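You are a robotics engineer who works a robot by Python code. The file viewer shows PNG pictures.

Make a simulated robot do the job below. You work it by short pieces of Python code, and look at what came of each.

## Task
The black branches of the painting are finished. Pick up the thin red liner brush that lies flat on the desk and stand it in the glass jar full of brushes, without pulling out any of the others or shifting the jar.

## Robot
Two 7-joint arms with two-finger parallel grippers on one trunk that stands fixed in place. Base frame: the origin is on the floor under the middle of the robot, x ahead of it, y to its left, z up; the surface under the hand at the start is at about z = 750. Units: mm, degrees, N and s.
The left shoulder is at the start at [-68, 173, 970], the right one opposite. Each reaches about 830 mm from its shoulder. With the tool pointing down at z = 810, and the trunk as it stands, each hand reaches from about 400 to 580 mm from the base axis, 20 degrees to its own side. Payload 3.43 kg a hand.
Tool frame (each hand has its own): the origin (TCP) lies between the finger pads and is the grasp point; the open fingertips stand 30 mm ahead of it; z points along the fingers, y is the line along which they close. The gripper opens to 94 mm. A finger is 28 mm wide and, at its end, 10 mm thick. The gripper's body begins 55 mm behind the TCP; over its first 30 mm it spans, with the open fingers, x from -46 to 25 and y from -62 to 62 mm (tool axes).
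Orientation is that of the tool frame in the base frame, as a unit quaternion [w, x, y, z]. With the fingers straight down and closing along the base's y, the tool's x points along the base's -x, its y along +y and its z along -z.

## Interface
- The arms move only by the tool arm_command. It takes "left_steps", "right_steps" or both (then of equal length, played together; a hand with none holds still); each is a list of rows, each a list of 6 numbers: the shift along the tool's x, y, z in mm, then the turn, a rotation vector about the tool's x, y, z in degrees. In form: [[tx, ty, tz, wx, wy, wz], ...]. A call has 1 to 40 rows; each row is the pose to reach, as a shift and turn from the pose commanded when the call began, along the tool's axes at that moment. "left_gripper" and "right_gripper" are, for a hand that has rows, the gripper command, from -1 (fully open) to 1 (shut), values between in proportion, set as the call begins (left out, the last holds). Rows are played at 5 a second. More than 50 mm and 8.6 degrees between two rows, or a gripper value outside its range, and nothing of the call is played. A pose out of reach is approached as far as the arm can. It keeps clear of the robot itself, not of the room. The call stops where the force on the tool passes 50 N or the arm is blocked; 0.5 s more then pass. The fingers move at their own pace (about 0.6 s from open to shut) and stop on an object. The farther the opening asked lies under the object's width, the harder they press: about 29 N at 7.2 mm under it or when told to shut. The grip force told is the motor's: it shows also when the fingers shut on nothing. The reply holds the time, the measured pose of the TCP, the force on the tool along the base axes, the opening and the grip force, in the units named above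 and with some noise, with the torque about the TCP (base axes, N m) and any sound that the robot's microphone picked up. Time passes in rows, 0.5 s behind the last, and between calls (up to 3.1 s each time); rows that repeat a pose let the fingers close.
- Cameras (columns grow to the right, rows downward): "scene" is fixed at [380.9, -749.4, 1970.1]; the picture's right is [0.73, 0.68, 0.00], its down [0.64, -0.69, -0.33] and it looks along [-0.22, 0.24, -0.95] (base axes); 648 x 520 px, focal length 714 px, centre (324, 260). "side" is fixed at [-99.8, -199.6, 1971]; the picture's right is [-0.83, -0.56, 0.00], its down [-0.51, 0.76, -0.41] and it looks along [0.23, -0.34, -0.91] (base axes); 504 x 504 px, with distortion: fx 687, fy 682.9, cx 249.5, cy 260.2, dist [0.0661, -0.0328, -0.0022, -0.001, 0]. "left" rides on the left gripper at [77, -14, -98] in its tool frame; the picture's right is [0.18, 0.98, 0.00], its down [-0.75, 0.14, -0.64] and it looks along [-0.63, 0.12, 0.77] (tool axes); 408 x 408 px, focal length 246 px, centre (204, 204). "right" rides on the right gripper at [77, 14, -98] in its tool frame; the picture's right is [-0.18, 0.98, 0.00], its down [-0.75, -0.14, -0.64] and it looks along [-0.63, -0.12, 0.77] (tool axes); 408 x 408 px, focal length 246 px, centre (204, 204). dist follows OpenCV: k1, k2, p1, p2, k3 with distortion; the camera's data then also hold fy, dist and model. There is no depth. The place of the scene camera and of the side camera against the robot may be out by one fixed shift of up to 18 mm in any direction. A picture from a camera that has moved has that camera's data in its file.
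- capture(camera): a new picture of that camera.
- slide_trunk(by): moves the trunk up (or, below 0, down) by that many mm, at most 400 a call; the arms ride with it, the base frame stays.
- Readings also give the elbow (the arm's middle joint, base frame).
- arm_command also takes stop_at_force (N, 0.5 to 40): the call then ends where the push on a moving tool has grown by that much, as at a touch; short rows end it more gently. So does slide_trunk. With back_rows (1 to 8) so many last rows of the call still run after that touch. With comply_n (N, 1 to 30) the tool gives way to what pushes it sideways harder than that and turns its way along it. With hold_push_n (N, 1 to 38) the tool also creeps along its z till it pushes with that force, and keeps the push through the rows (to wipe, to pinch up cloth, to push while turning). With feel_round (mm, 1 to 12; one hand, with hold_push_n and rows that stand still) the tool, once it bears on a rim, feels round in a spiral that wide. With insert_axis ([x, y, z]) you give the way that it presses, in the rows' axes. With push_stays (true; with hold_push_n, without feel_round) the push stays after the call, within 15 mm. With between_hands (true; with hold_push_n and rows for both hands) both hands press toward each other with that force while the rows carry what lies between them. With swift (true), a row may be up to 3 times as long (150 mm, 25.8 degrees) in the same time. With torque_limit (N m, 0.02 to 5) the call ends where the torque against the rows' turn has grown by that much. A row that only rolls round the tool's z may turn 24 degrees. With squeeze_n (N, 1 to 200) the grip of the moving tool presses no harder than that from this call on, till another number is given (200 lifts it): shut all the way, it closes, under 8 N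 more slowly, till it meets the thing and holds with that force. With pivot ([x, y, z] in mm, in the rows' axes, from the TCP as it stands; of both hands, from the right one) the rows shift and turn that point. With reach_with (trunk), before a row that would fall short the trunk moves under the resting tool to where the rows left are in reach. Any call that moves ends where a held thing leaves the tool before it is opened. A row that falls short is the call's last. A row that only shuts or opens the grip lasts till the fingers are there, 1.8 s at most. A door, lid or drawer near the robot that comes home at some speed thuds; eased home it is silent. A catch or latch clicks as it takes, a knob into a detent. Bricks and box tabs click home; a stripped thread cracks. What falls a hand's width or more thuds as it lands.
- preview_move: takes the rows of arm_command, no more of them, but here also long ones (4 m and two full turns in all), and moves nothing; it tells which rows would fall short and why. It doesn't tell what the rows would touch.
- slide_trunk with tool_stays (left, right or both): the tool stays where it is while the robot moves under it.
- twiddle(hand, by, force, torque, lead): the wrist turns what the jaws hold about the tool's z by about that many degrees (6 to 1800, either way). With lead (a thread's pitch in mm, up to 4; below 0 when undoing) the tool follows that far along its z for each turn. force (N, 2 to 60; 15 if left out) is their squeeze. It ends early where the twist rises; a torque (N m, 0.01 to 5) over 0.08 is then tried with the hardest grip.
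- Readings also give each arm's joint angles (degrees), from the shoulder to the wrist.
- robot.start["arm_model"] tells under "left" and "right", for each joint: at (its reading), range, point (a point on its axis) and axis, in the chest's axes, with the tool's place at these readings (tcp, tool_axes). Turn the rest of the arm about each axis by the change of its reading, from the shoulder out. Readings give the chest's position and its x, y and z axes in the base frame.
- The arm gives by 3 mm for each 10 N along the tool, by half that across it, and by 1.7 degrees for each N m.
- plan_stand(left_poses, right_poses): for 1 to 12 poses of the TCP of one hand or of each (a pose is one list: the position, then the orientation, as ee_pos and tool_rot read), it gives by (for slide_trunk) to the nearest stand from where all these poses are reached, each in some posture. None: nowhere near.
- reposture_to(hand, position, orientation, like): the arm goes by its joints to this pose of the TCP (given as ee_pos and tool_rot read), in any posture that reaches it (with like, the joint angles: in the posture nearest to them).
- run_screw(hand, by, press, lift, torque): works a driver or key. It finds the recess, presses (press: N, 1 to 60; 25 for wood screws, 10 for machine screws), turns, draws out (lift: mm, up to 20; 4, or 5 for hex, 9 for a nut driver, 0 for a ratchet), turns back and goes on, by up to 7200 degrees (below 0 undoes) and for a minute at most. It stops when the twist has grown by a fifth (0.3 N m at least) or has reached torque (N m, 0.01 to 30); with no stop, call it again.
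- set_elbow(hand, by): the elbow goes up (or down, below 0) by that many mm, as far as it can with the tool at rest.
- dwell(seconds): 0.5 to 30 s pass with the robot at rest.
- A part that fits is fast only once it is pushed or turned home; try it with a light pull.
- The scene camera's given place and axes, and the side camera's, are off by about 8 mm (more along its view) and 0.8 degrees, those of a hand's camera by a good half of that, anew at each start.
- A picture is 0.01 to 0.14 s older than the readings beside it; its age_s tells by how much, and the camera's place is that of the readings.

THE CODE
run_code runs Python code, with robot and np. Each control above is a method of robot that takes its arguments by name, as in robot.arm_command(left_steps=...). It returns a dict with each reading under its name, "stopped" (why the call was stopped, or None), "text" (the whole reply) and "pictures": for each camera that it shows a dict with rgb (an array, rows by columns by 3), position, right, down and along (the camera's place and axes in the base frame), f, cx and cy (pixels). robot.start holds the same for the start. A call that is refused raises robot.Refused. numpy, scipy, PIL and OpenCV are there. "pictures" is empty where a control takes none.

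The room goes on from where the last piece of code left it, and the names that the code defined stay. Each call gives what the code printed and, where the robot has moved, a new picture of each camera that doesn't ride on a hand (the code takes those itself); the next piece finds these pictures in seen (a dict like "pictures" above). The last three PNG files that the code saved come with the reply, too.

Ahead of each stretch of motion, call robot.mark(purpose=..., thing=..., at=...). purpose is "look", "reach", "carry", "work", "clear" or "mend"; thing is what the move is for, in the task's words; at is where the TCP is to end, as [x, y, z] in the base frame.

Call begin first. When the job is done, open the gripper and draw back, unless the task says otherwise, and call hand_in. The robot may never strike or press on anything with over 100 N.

Request:
begin()

```text
The code runs in /workdir/runs/start0.
clock: 0.0
left_ee_pos: [361.4, -36.9, 966.3]
left_tool_rot: [0.0, -0.001, 1.0, 0.001]
left_wrist_force: [0.0, -0.5, 0.3]
left_wrist_torque: [0.02, 0.05, -0.02]
left_width: 93.8
left_grip_force: 0.2
left_joint angles: [-38.4, 31.2, -2.6, 80.4, -21.3, 73.6, 41.5]
left_elbow: [132.1, 150.1, 1224.2]
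right_ee_pos: [300.8, -372.4, 1052.3]
right_tool_rot: [0.0, 0.0, 1.0, 0.0]
right_wrist_force: [0.7, -0.4, 0.7]
right_wrist_torque: [0.02, 0.0, -0.04]
right_width: 93.9
right_grip_force: 0.0
right_joint angles: [12.2, -0.6, -0.3, 84.2, -17.3, 82.6, -14.0]
right_elbow: [15.3, -292.1, 1262.2]
trunk travel left (down, up): [-249.0, 87.0]
chest position: [-97.9, 0.3, 976.9]
chest axes: [[0.9865, 0.0002, -0.1639], [-0.0002, 1.0, 0.0], [0.1639, 0.0, 0.9865]]
at 0 s; pictures: scene, side
```

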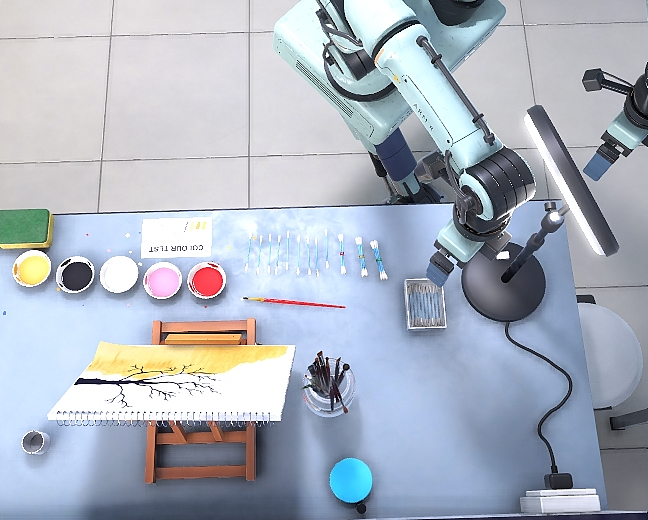

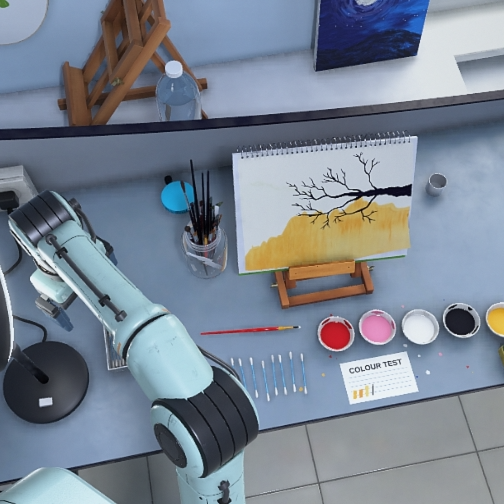

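```python
from PIL import Image
import cv2, json
print(robot.start.keys())
print(robot.start['text'])
print(robot.start['arm_model'])
P=robot.start['pictures']
for k,v in P.items():
    print(k,{a:b for a,b in v.items() if a!='rgb'})
def crop(p,box,s,name):
    im=Image.fromarray(np.asarray(p['rgb']).astype(np.uint8)).crop(box)
    im=im.resize((im.width*s,im.height*s),Image.BICUBIC); im.save(name)
crop(P['scene'],(220,270,400,440),6,'a.png')
crop(P['side'],(150,140,330,360),5,'b.png')
```

```text
dict_keys(['stopped', 'text', 'clock', 'left_ee_pos', 'left_tool_rot', 'left_wrist_force', 'left_wrist_torque', 'left_width', 'left_grip_force', 'left_joint angles', 'left_elbow', 'right_ee_pos', 'right_tool_rot', 'right_wrist_force', 'right_wrist_torque', 'right_width', 'right_grip_force', 'right_joint angles', 'right_elbow', 'trunk travel left (down, up)', 'chest position', 'chest axes', 'pictures', 'arm_model'])
clock: 0.0
left_ee_pos: [361.4, -36.9, 966.3]
left_tool_rot: [0.0, -0.001, 1.0, 0.001]
left_wrist_force: [0.0, -0.5, 0.3]
left_wrist_torque: [0.02, 0.05, -0.02]
left_width: 93.8
left_grip_force: 0.2
left_joint angles: [-38.4, 31.2, -2.6, 80.4, -21.3, 73.6, 41.5]
left_elbow: [132.1, 150.1, 1224.2]
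right_ee_pos: [300.8, -372.4, 1052.3]
right_tool_rot: [0.0, 0.0, 1.0, 0.0]
right_wrist_force: [0.7, -0.4, 0.7]
right_wrist_torque: [0.02, 0.0, -0.04]
right_width: 93.9
right_grip_force: 0.0
right_joint angles: [12.2, -0.6, -0.3, 84.2, -17.3, 82.6, -14.0]
right_elbow: [15.3, -292.1, 1262.2]
trunk travel left (down, up): [-249.0, 87.0]
chest position: [-97.9, 0.3, 976.9]
chest axes: [[0.9865, 0.0002, -0.1639], [-0.0002, 1.0, 0.0], [0.1639, 0.0, 0.9865]]
{'left': {'at': [-38.43, 31.19, -2.6, 80.43, -21.29, 73.62, 41.48], 'range': [[-129.0, 129.0], [-84.0, 118.0], [-147.0, 147.0], [2.0, 147.0], [-164.0, 164.0], [-115.0, 115.0], [-172.0, 172.0]], 'point': [[30.0, 119.2, -148.5], [30.0, 173.4, 0.0], [69.2, 172.6, 88.4], [185.6, 147.7, 283.4], [267.6, 90.7, 302.1], [420.5, -37.9, 269.7], [432.0, -37.9, 200.7]], 'axis': [[0.0, 0.3429, 0.9394], [0.6215, 0.7359, -0.2686], [-0.4058, 0.0091, -0.9139], [0.5904, 0.7659, -0.2545], [-0.7554, 0.6354, 0.1598], [0.6533, 0.7492, 0.1092], [-0.1647, -0.0001, 0.9864]], 'slides': [False, False, False, False, False, False, False], 'tcp': [454.3, -37.9, 67.5], 'tool_axes': [[-0.9864, -0.0001, -0.1647], [-0.0001, 1.0, 0.0001], [0.1647, 0.0001, -0.9864]]}, 'right': {'at': [12.21, -0.61, -0.3, 84.23, -17.28, 82.59, -14.04], 'range': [[-129.0, 129.0], [-84.0, 118.0], [-147.0, 147.0], [2.0, 147.0], [-164.0, 164.0], [-115.0, 115.0], [-172.0, 172.0]], 'point': [[30.0, -119.2, -148.5], [30.0, -173.4, 0.0], [29.0, -206.4, 90.9], [61.3, -290.7, 300.8], [149.8, -324.8, 337.2], [346.1, -373.5, 343.4], [357.6, -373.5, 274.3]], 'axis': [[0.0, 0.3429, -0.9394], [0.2115, 0.9181, 0.3351], [-0.0105, -0.3408, 0.9401], [0.2166, 0.917, 0.3348], [0.9702, -0.2404, 0.0306], [0.2391, 0.9702, 0.0399], [0.1642, 0.0001, -0.9864]], 'slides': [False, False, False, False, False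, False, False], 'tcp': [379.8, -373.5, 141.1], 'tool_axes': [[-0.9864, -0.0002, -0.1642], [-0.0002, 1.0, 0.0001], [0.1642, 0.0001, -0.9864]]}}
scene {'position': array([ 380.9, -749.4, 1970.1]), 'right': array([0.7343, 0.6789, 0.    ]), 'down': array([ 0.6416, -0.694 , -0.3267]), 'along': array([-0.2218,  0.2399, -0.9451]), 'f': 714.3, 'cx': 324.0, 'cy': 260.0, 'age_s': 0.05}
right {'position': array([ 223.6, -358.2, 1149.9]), 'right': array([ 1.824e-01,  9.832e-01, -1.000e-04]), 'down': array([ 0.7536, -0.1398,  0.6423]), 'along': array([ 0.6315, -0.1173, -0.7665]), 'f': 246.1, 'cx': 204.0, 'cy': 204.0, 'age_s': 0.031}
left {'position': array([ 282.6,  -52.6, 1064.6]), 'right': array([-1.854e-01,  9.827e-01, -7.000e-04]), 'down': array([0.7528, 0.1425, 0.6426]), 'along': array([ 0.6315,  0.1187, -0.7663]), 'f': 246.1, 'cx': 204.0, 'cy': 204.0, 'age_s': 0.028}
side {'position': array([ -99.8, -199.6, 1971. ]), 'right': array([-0.829 , -0.5593,  0.    ]), 'down': array([-0.5112,  0.7577, -0.4057]), 'along': array([ 0.2269, -0.3363, -0.914 ]), 'f': 687.0, 'cx': 249.5, 'cy': 260.2, 'fy': 682.9, 'dist': array([ 0.0661, -0.0328, -0.0022, -0.001 ,  0.    ]), 'model': 'radial', 'age_s': 0.053}
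at 0 s; pictures: a.png, b.png
```

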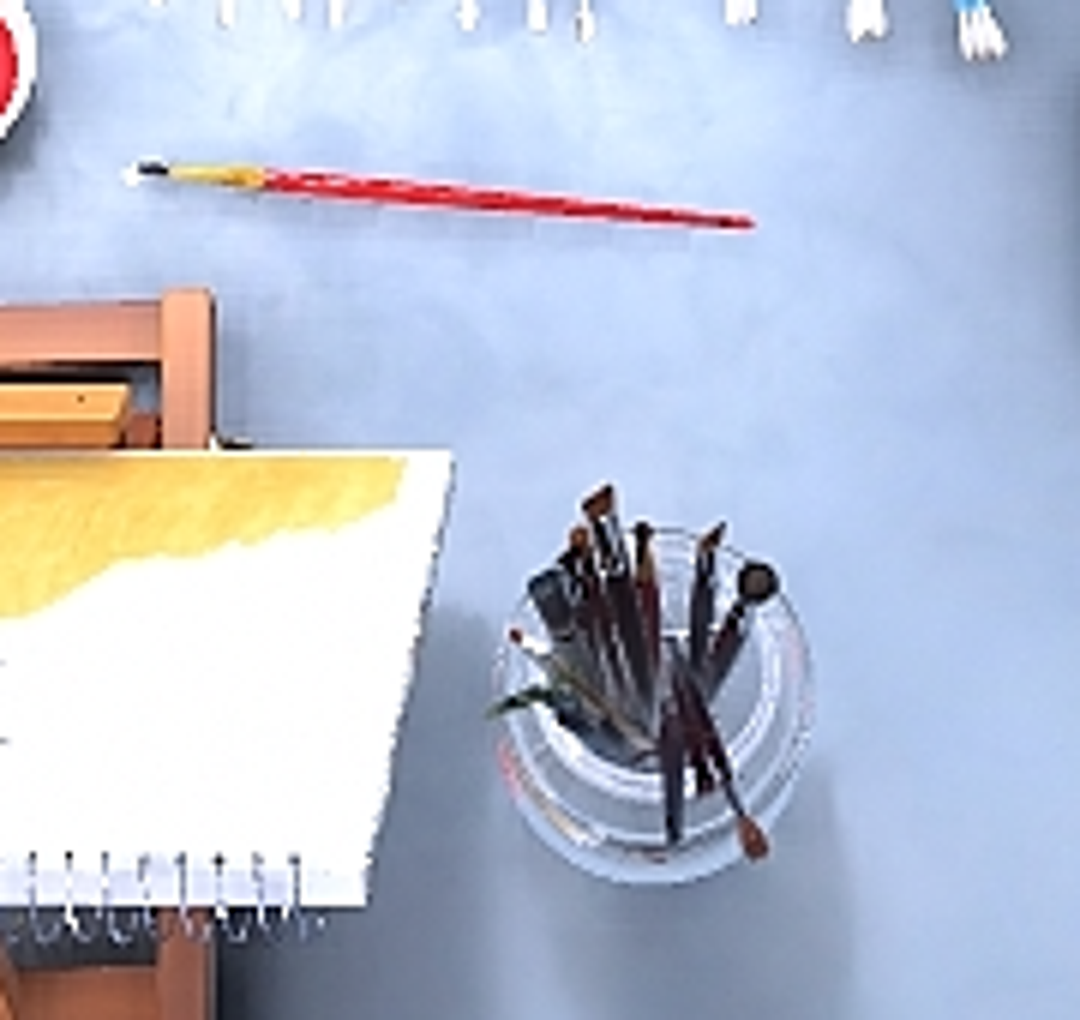

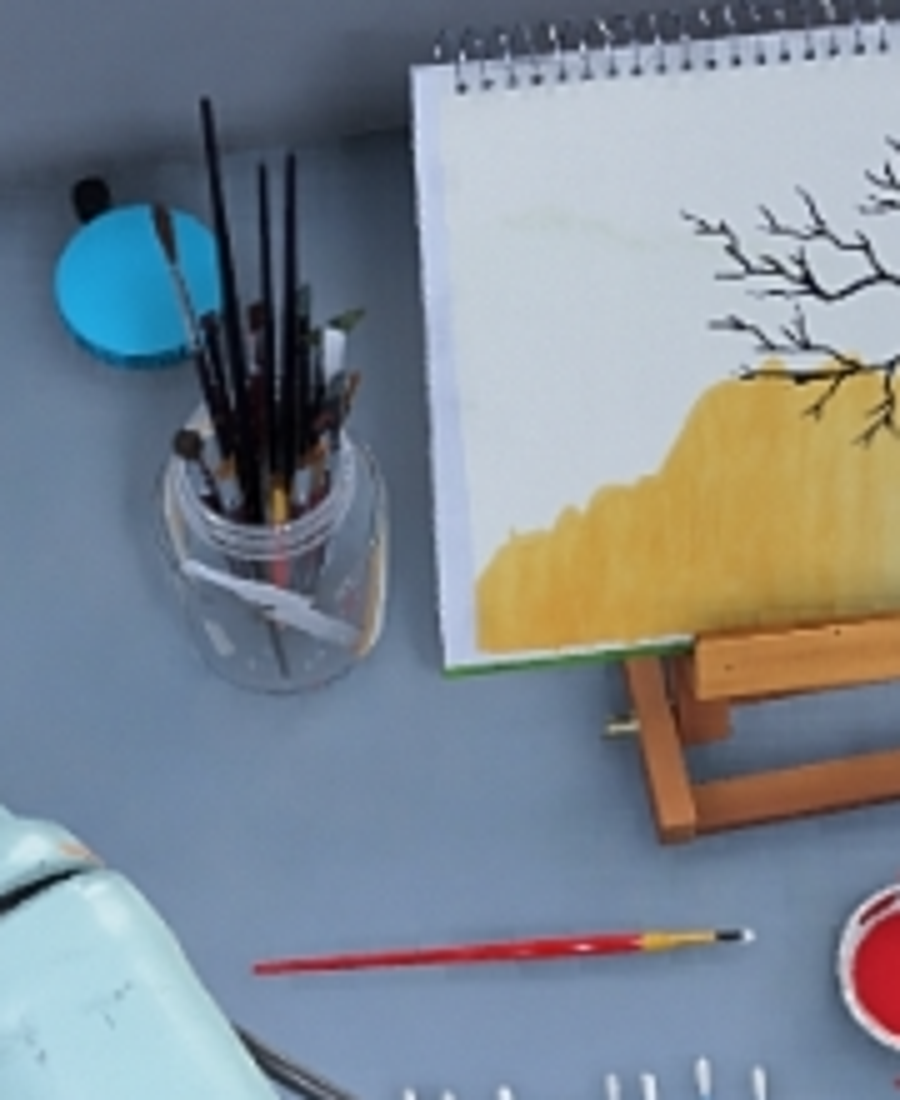

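```python
from scipy.spatial.transform import Rotation as Rot
np.set_printoptions(precision=1,suppress=True)
def ray(p,u,v):
    if 'dist' in p and p.get('dist') is not None:
        K=np.array([[p['f'],0,p['cx']],[0,p.get('fy',p['f']),p['cy']],[0,0,1]])
        x,y=cv2.undistortPoints(np.array([[[u,v]]],float),K,np.array(p['dist'],float))[0,0]
    else:
        x=(u-p['cx'])/p['f']; y=(v-p['cy'])/p['f']
    d=np.array(p['along'])+x*np.array(p['right'])+y*np.array(p['down'])
    return np.array(p['position'],float),d/np.linalg.norm(d)
def onz(p,u,v,z):
    o,d=ray(p,u,v); return o+d*(z-o[2])/d[2]
def proj(p,X):
    X=np.atleast_2d(X)-np.array(p['position'])
    c=np.stack([X@np.array(p['right']),X@np.array(p['down']),X@np.array(p['along'])],1)
    K=np.array([[p['f'],0,p['cx']],[0,p.get('fy',p['f']),p['cy']],[0,0,1]])
    dist=np.array(p.get('dist',np.zeros(5)),float)
    return cv2.projectPoints(c,np.zeros(3),np.zeros(3),K,dist)[0][:,0]
def tri(*obs):
    A=np.zeros((3,3));b=np.zeros(3);R=[]
    for p,u,v in obs:
        o,d=ray(p,u,v);M=np.eye(3)-np.outer(d,d);A+=M;b+=M@o;R.append((o,M))
    X=np.linalg.solve(A,b)
    return X,[round(float(np.linalg.norm(M@(X-o))),1) for o,M in R]
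S=P['scene'];D=P['side']
def a(u,v): return (S,220+u/6-.5,270+v/6-.5)
def b(u,v): return (D,150+u/5-.5,140+v/5-.5)
print('butt',tri(a(755,223),b(252,970)))
print('ferrule/red',tri(a(264,179),b(643,941)))
print('hair start',tri(a(168,171),b(716,936)))
print('tip',tri(a(137,168),b(745,935)))
for z in (750,753):
  print(onz(*a(755,223),z),onz(*b(252,970),z),onz(*a(137,168),z),onz(*b(745,935),z))
crop(P['right'],(0,0,408,408),3,'a.png')
crop(P['left'],(0,0,408,408),3,'b.png')
```

```text
butt (array([ 188.2, -475.7,  760. ]), [6.9, 6.9])
ferrule/red (array([  74.7, -564.4,  764.2]), [6.8, 6.8])
hair start (array([  53. , -581.4,  764.7]), [7.4, 7.4])
tip (array([  45. , -587.4,  764.1]), [6.6, 6.6])
[ 181.5 -478.2  750. ] [ 195.8 -473.3  750. ] [  35.9 -589.8  750. ] [  51.5 -587.2  750. ]
[ 182.  -478.8  753. ] [ 195.1 -472.7  753. ] [  36.8 -590.2  753. ] [  51.1 -586.2  753. ]
at 0 s; pictures: a.png, b.png
```

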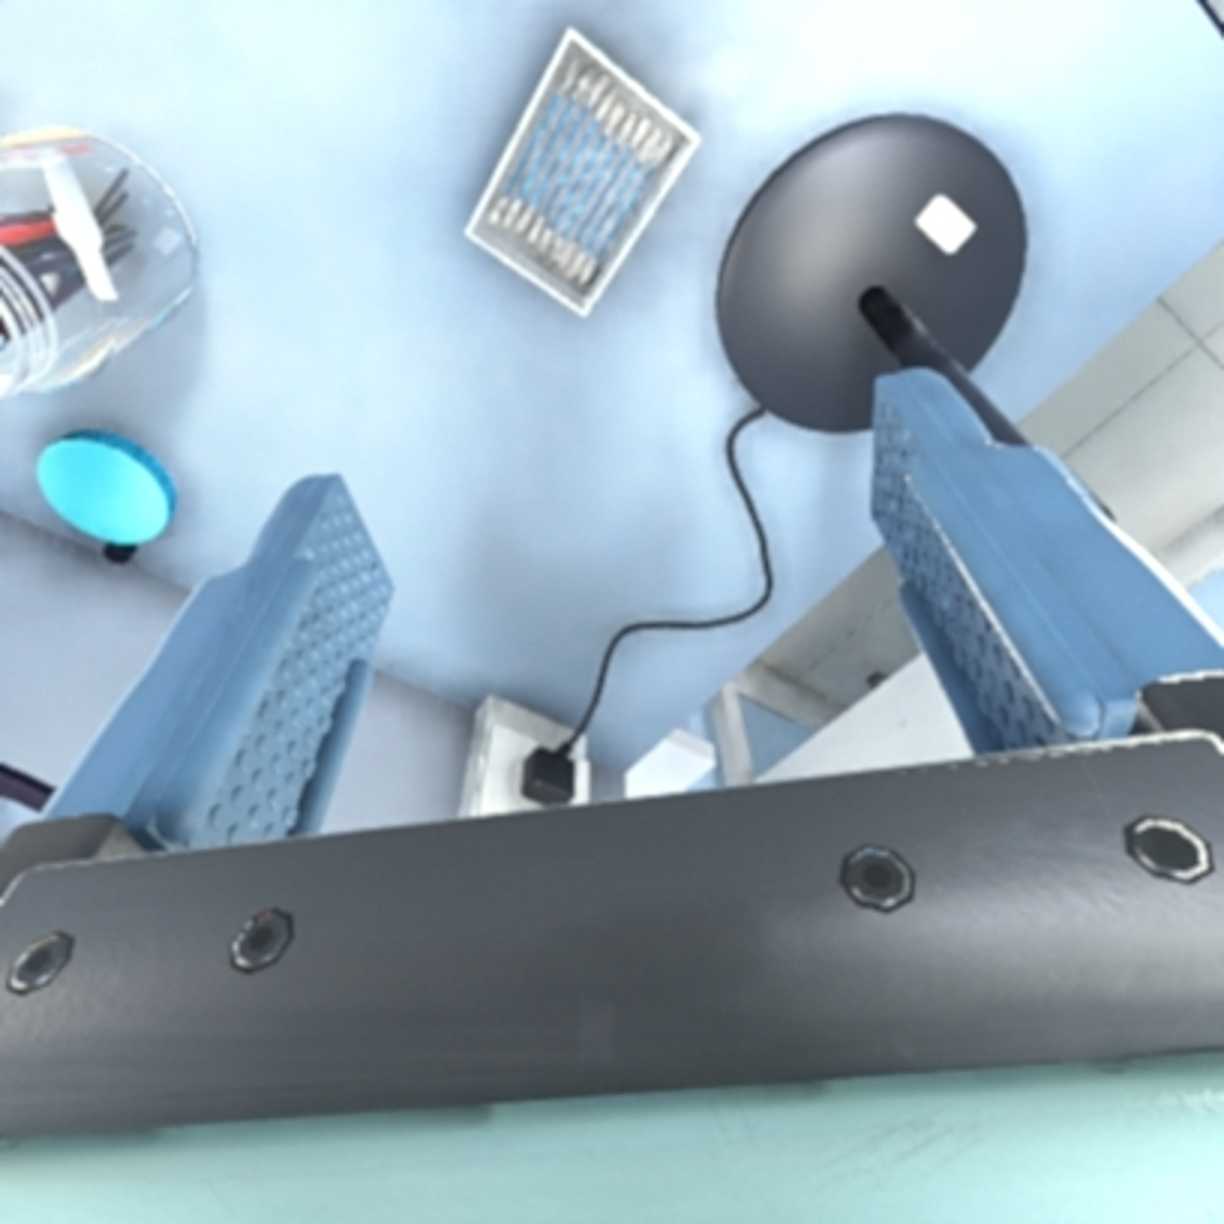

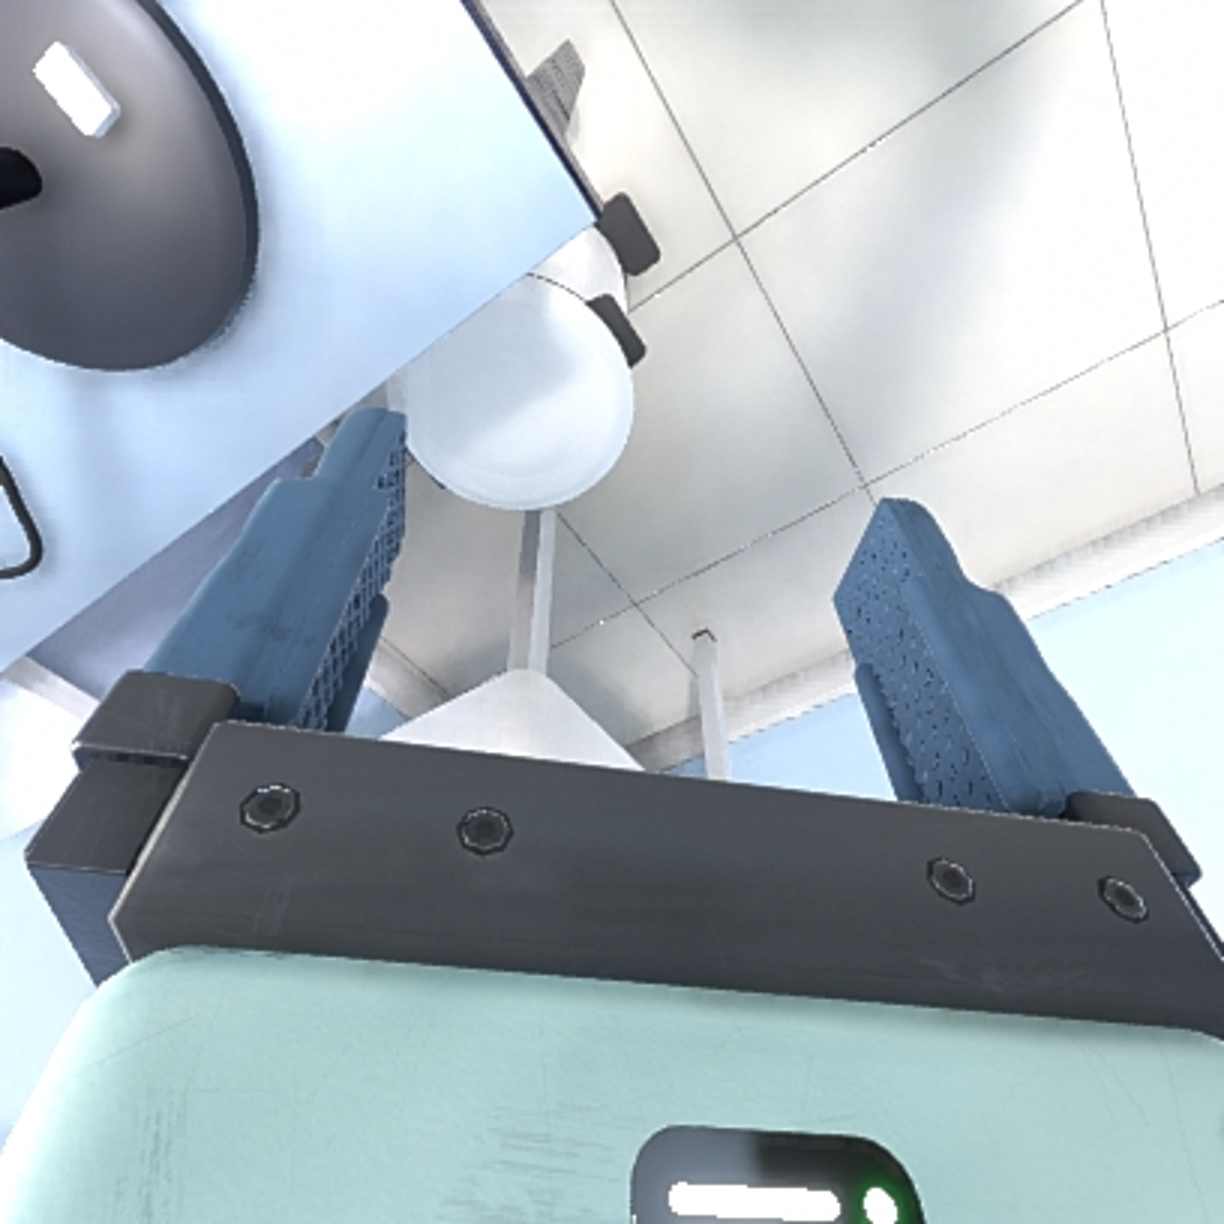

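```python
def avg(cam,n=6):
    L=[robot.capture(camera=cam)['pictures'][cam] for _ in range(n)]
    p=dict(L[-1]); p['rgb']=np.mean([l['rgb'] for l in L],0)
    p['position']=np.mean([l['position'] for l in L],0)
    return p
S=avg('scene');D=avg('side');R0=avg('right');L0=avg('left',3)
def crop(p,box,s,name,gam=1.0,grid=None):
    arr=np.asarray(p['rgb']).astype(float)/255
    im=Image.fromarray((255*arr**gam).astype(np.uint8)).crop(box)
    im=im.resize((im.width*s,im.height*s),Image.LANCZOS); im.save(name); return im
crop(S,(290,340,370,430),12,'a.png',0.9)
crop(D,(165,150,245,290),9,'b.png',0.7)
crop(R0,(0,20,100,200),7,'c.png',1.3)
print(robot.capture(camera='scene')['text'])
```

```text
taken
at 0 s; pictures: a.png, b.png, c.png
```

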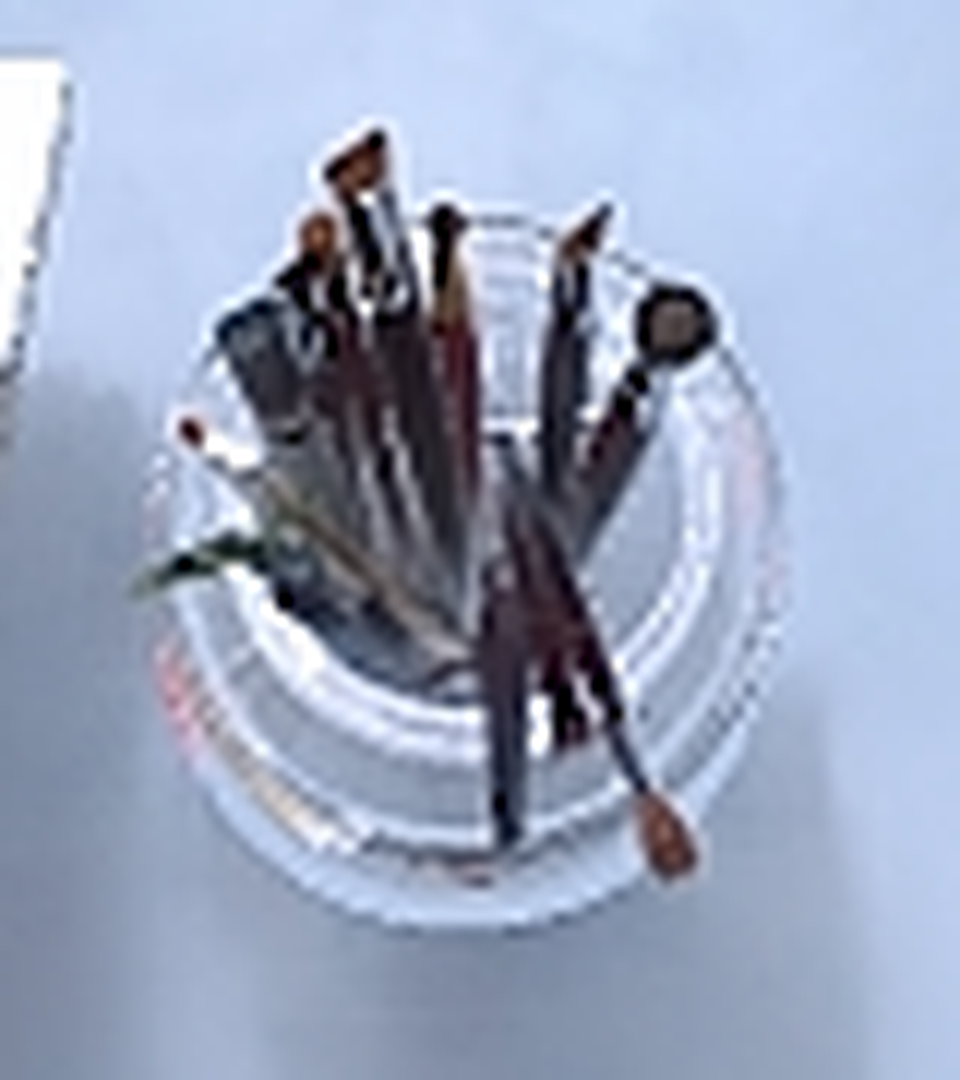

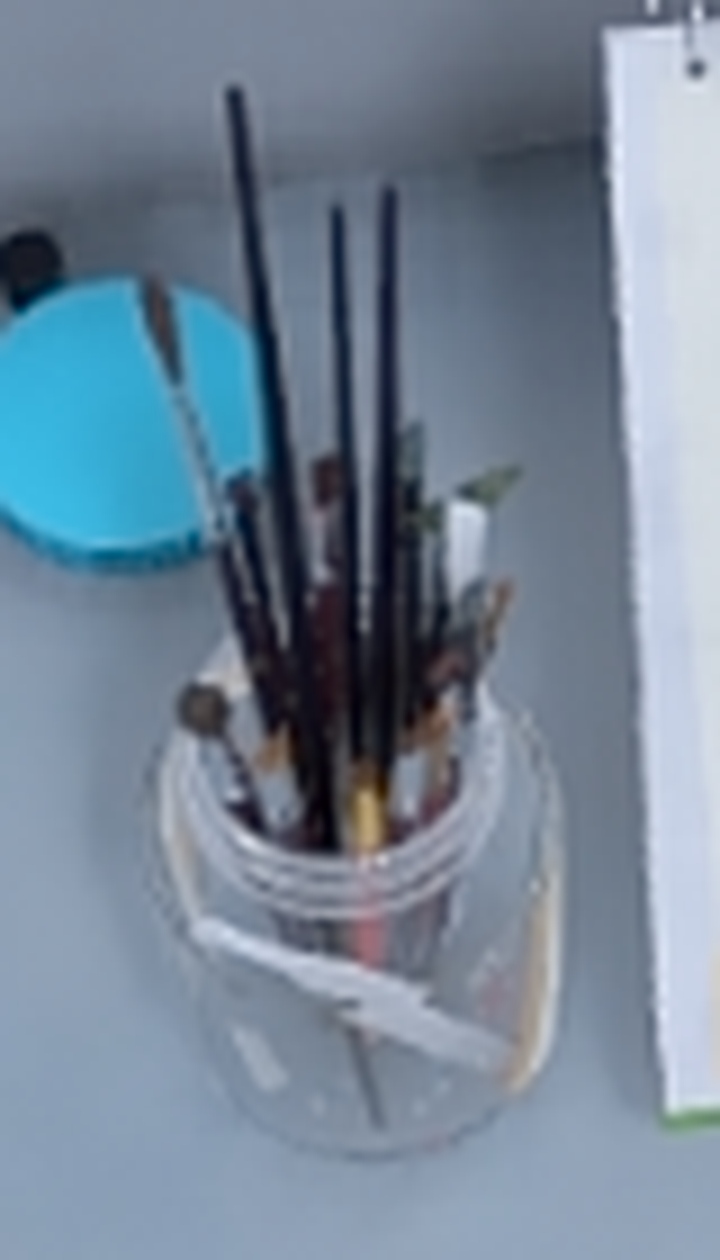

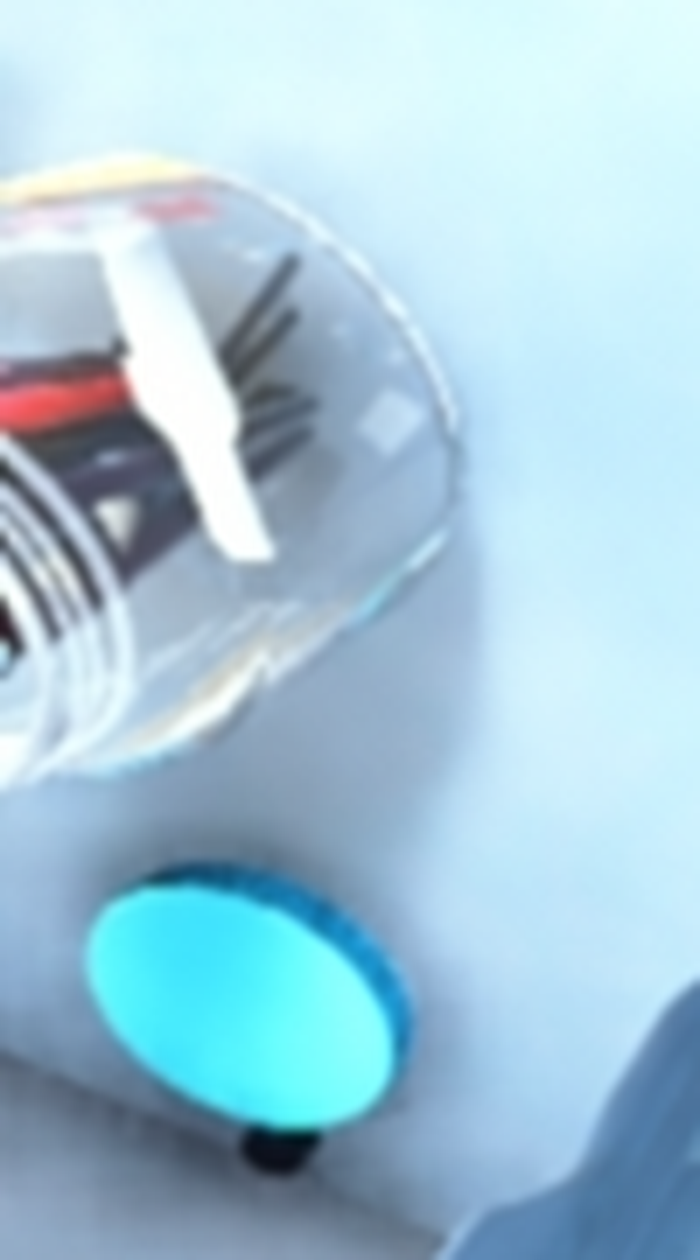

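```python
def mk(p,x0,y0,s):
    return lambda u,v:(p,x0+u/s-.5,y0+v/s-.5)
a=mk(S,290,340,12); b=mk(D,165,150,9); c=mk(R0,0,20,7)
print('mop',tri(a(677,325),b(205,708)))
print('brown',tri(a(675,870),b(150,278)))
print('green',tri(a(135,590),b(520,470)))
print('tall1',tri(a(508,840),b(235,90)))
for z in (860,880,900):
    print(z,onz(*a(475,505),z),onz(*b(335,740),z))
print('bottom',onz(*b(365,1000),750))
crop(S,(380,190,620,520),4,'a.png')
crop(D,(0,150,240,440),4,'b.png',0.8)
crop(S,(0,190,400,500),3,'c.png',1.2)
```

```text
mop (array([ 276.6, -579.6,  923.8]), [6.4, 6.4])
brown (array([ 323.5, -632.9,  964.1]), [6.8, 6.8])
green (array([ 252. , -649.5,  937.6]), [6.6, 6.6])
tall1 (array([ 311. , -649.4, 1019. ]), [6.3, 6.3])
860 [ 261.8 -609.   860. ] [ 278.9 -607.   860. ]
880 [ 263.9 -611.5  880. ] [ 272.1 -599.7  880. ]
900 [ 266.1 -614.   900. ] [ 265.3 -592.4  900. ]
bottom [ 274.4 -599.8  750. ]
at 0 s; pictures: a.png, b.png, c.png
```

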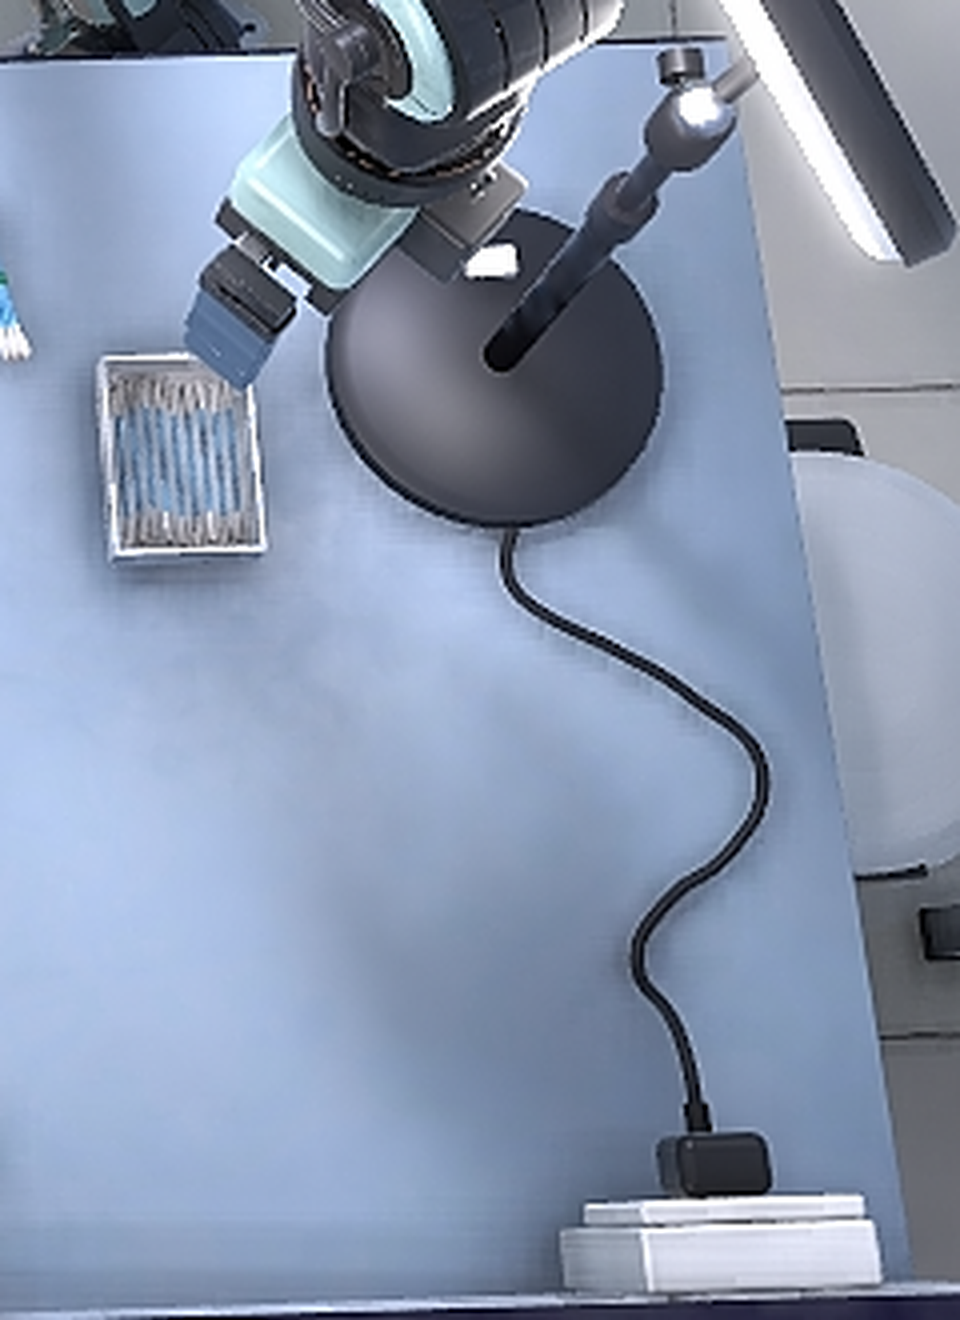

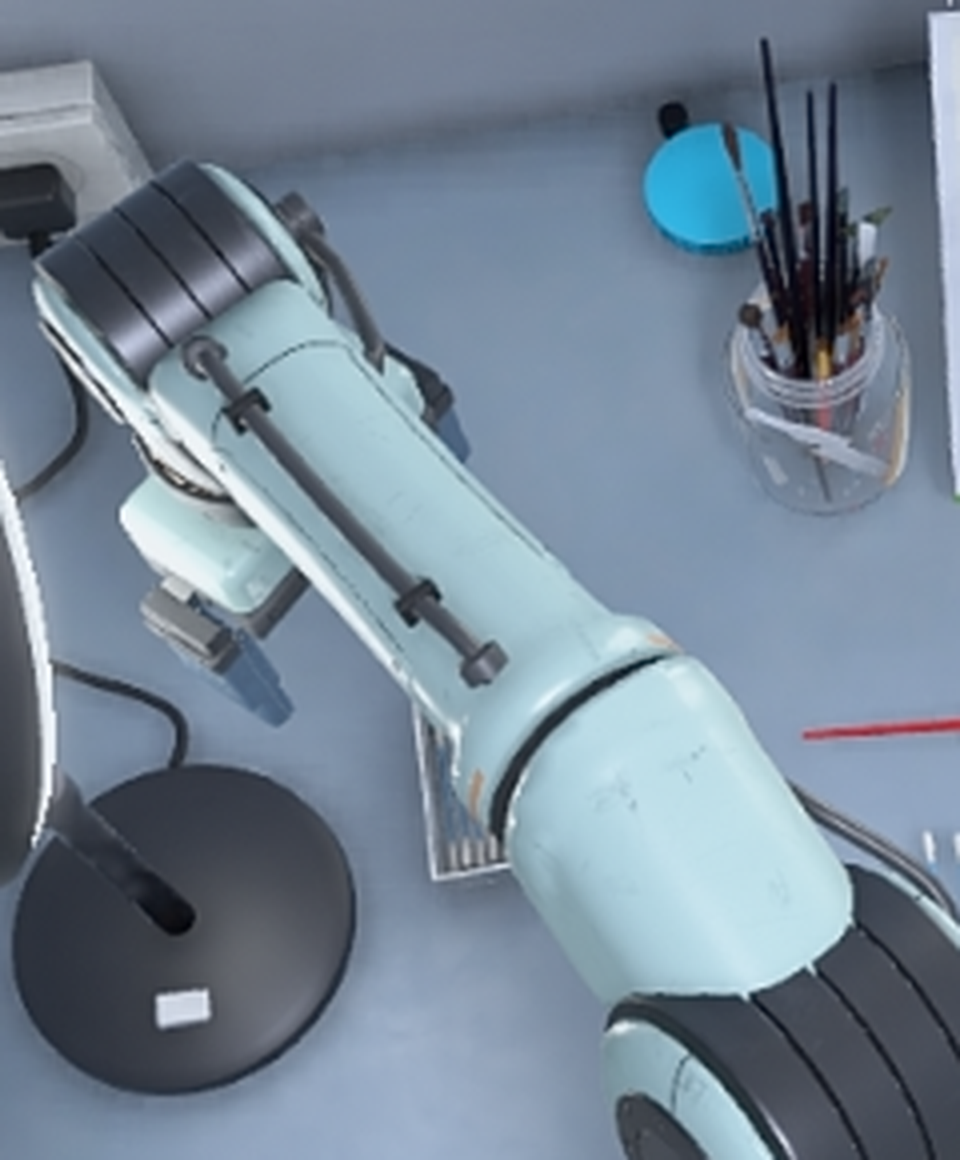

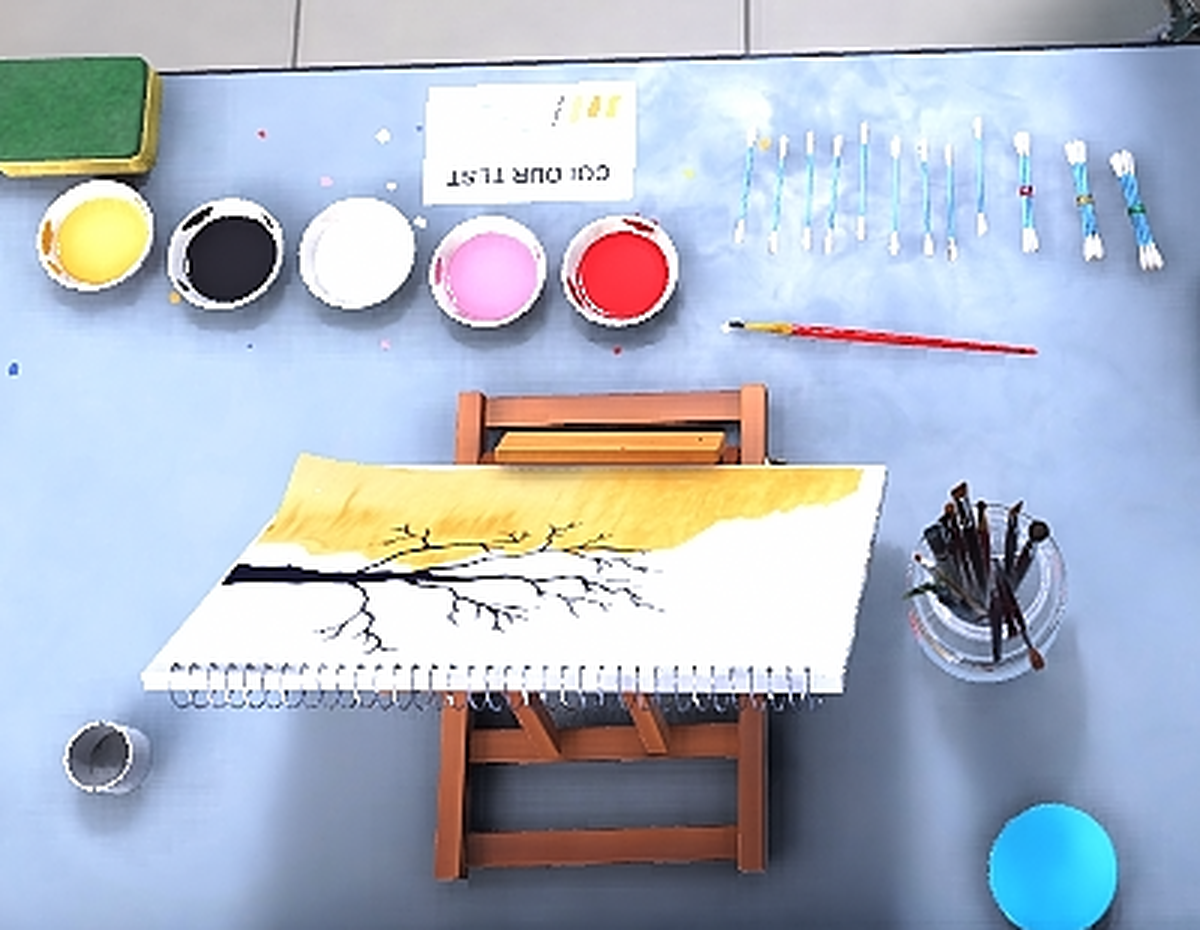

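```python
crop(D,(190,120,504,420),4,'a.png',1.0)
crop(S,(400,40,648,300),4,'b.png',0.8)
crop(R0,(130,0,360,230),5,'c.png',1.3)
```

```text
at 0 s; pictures: a.png, b.png, c.png
```

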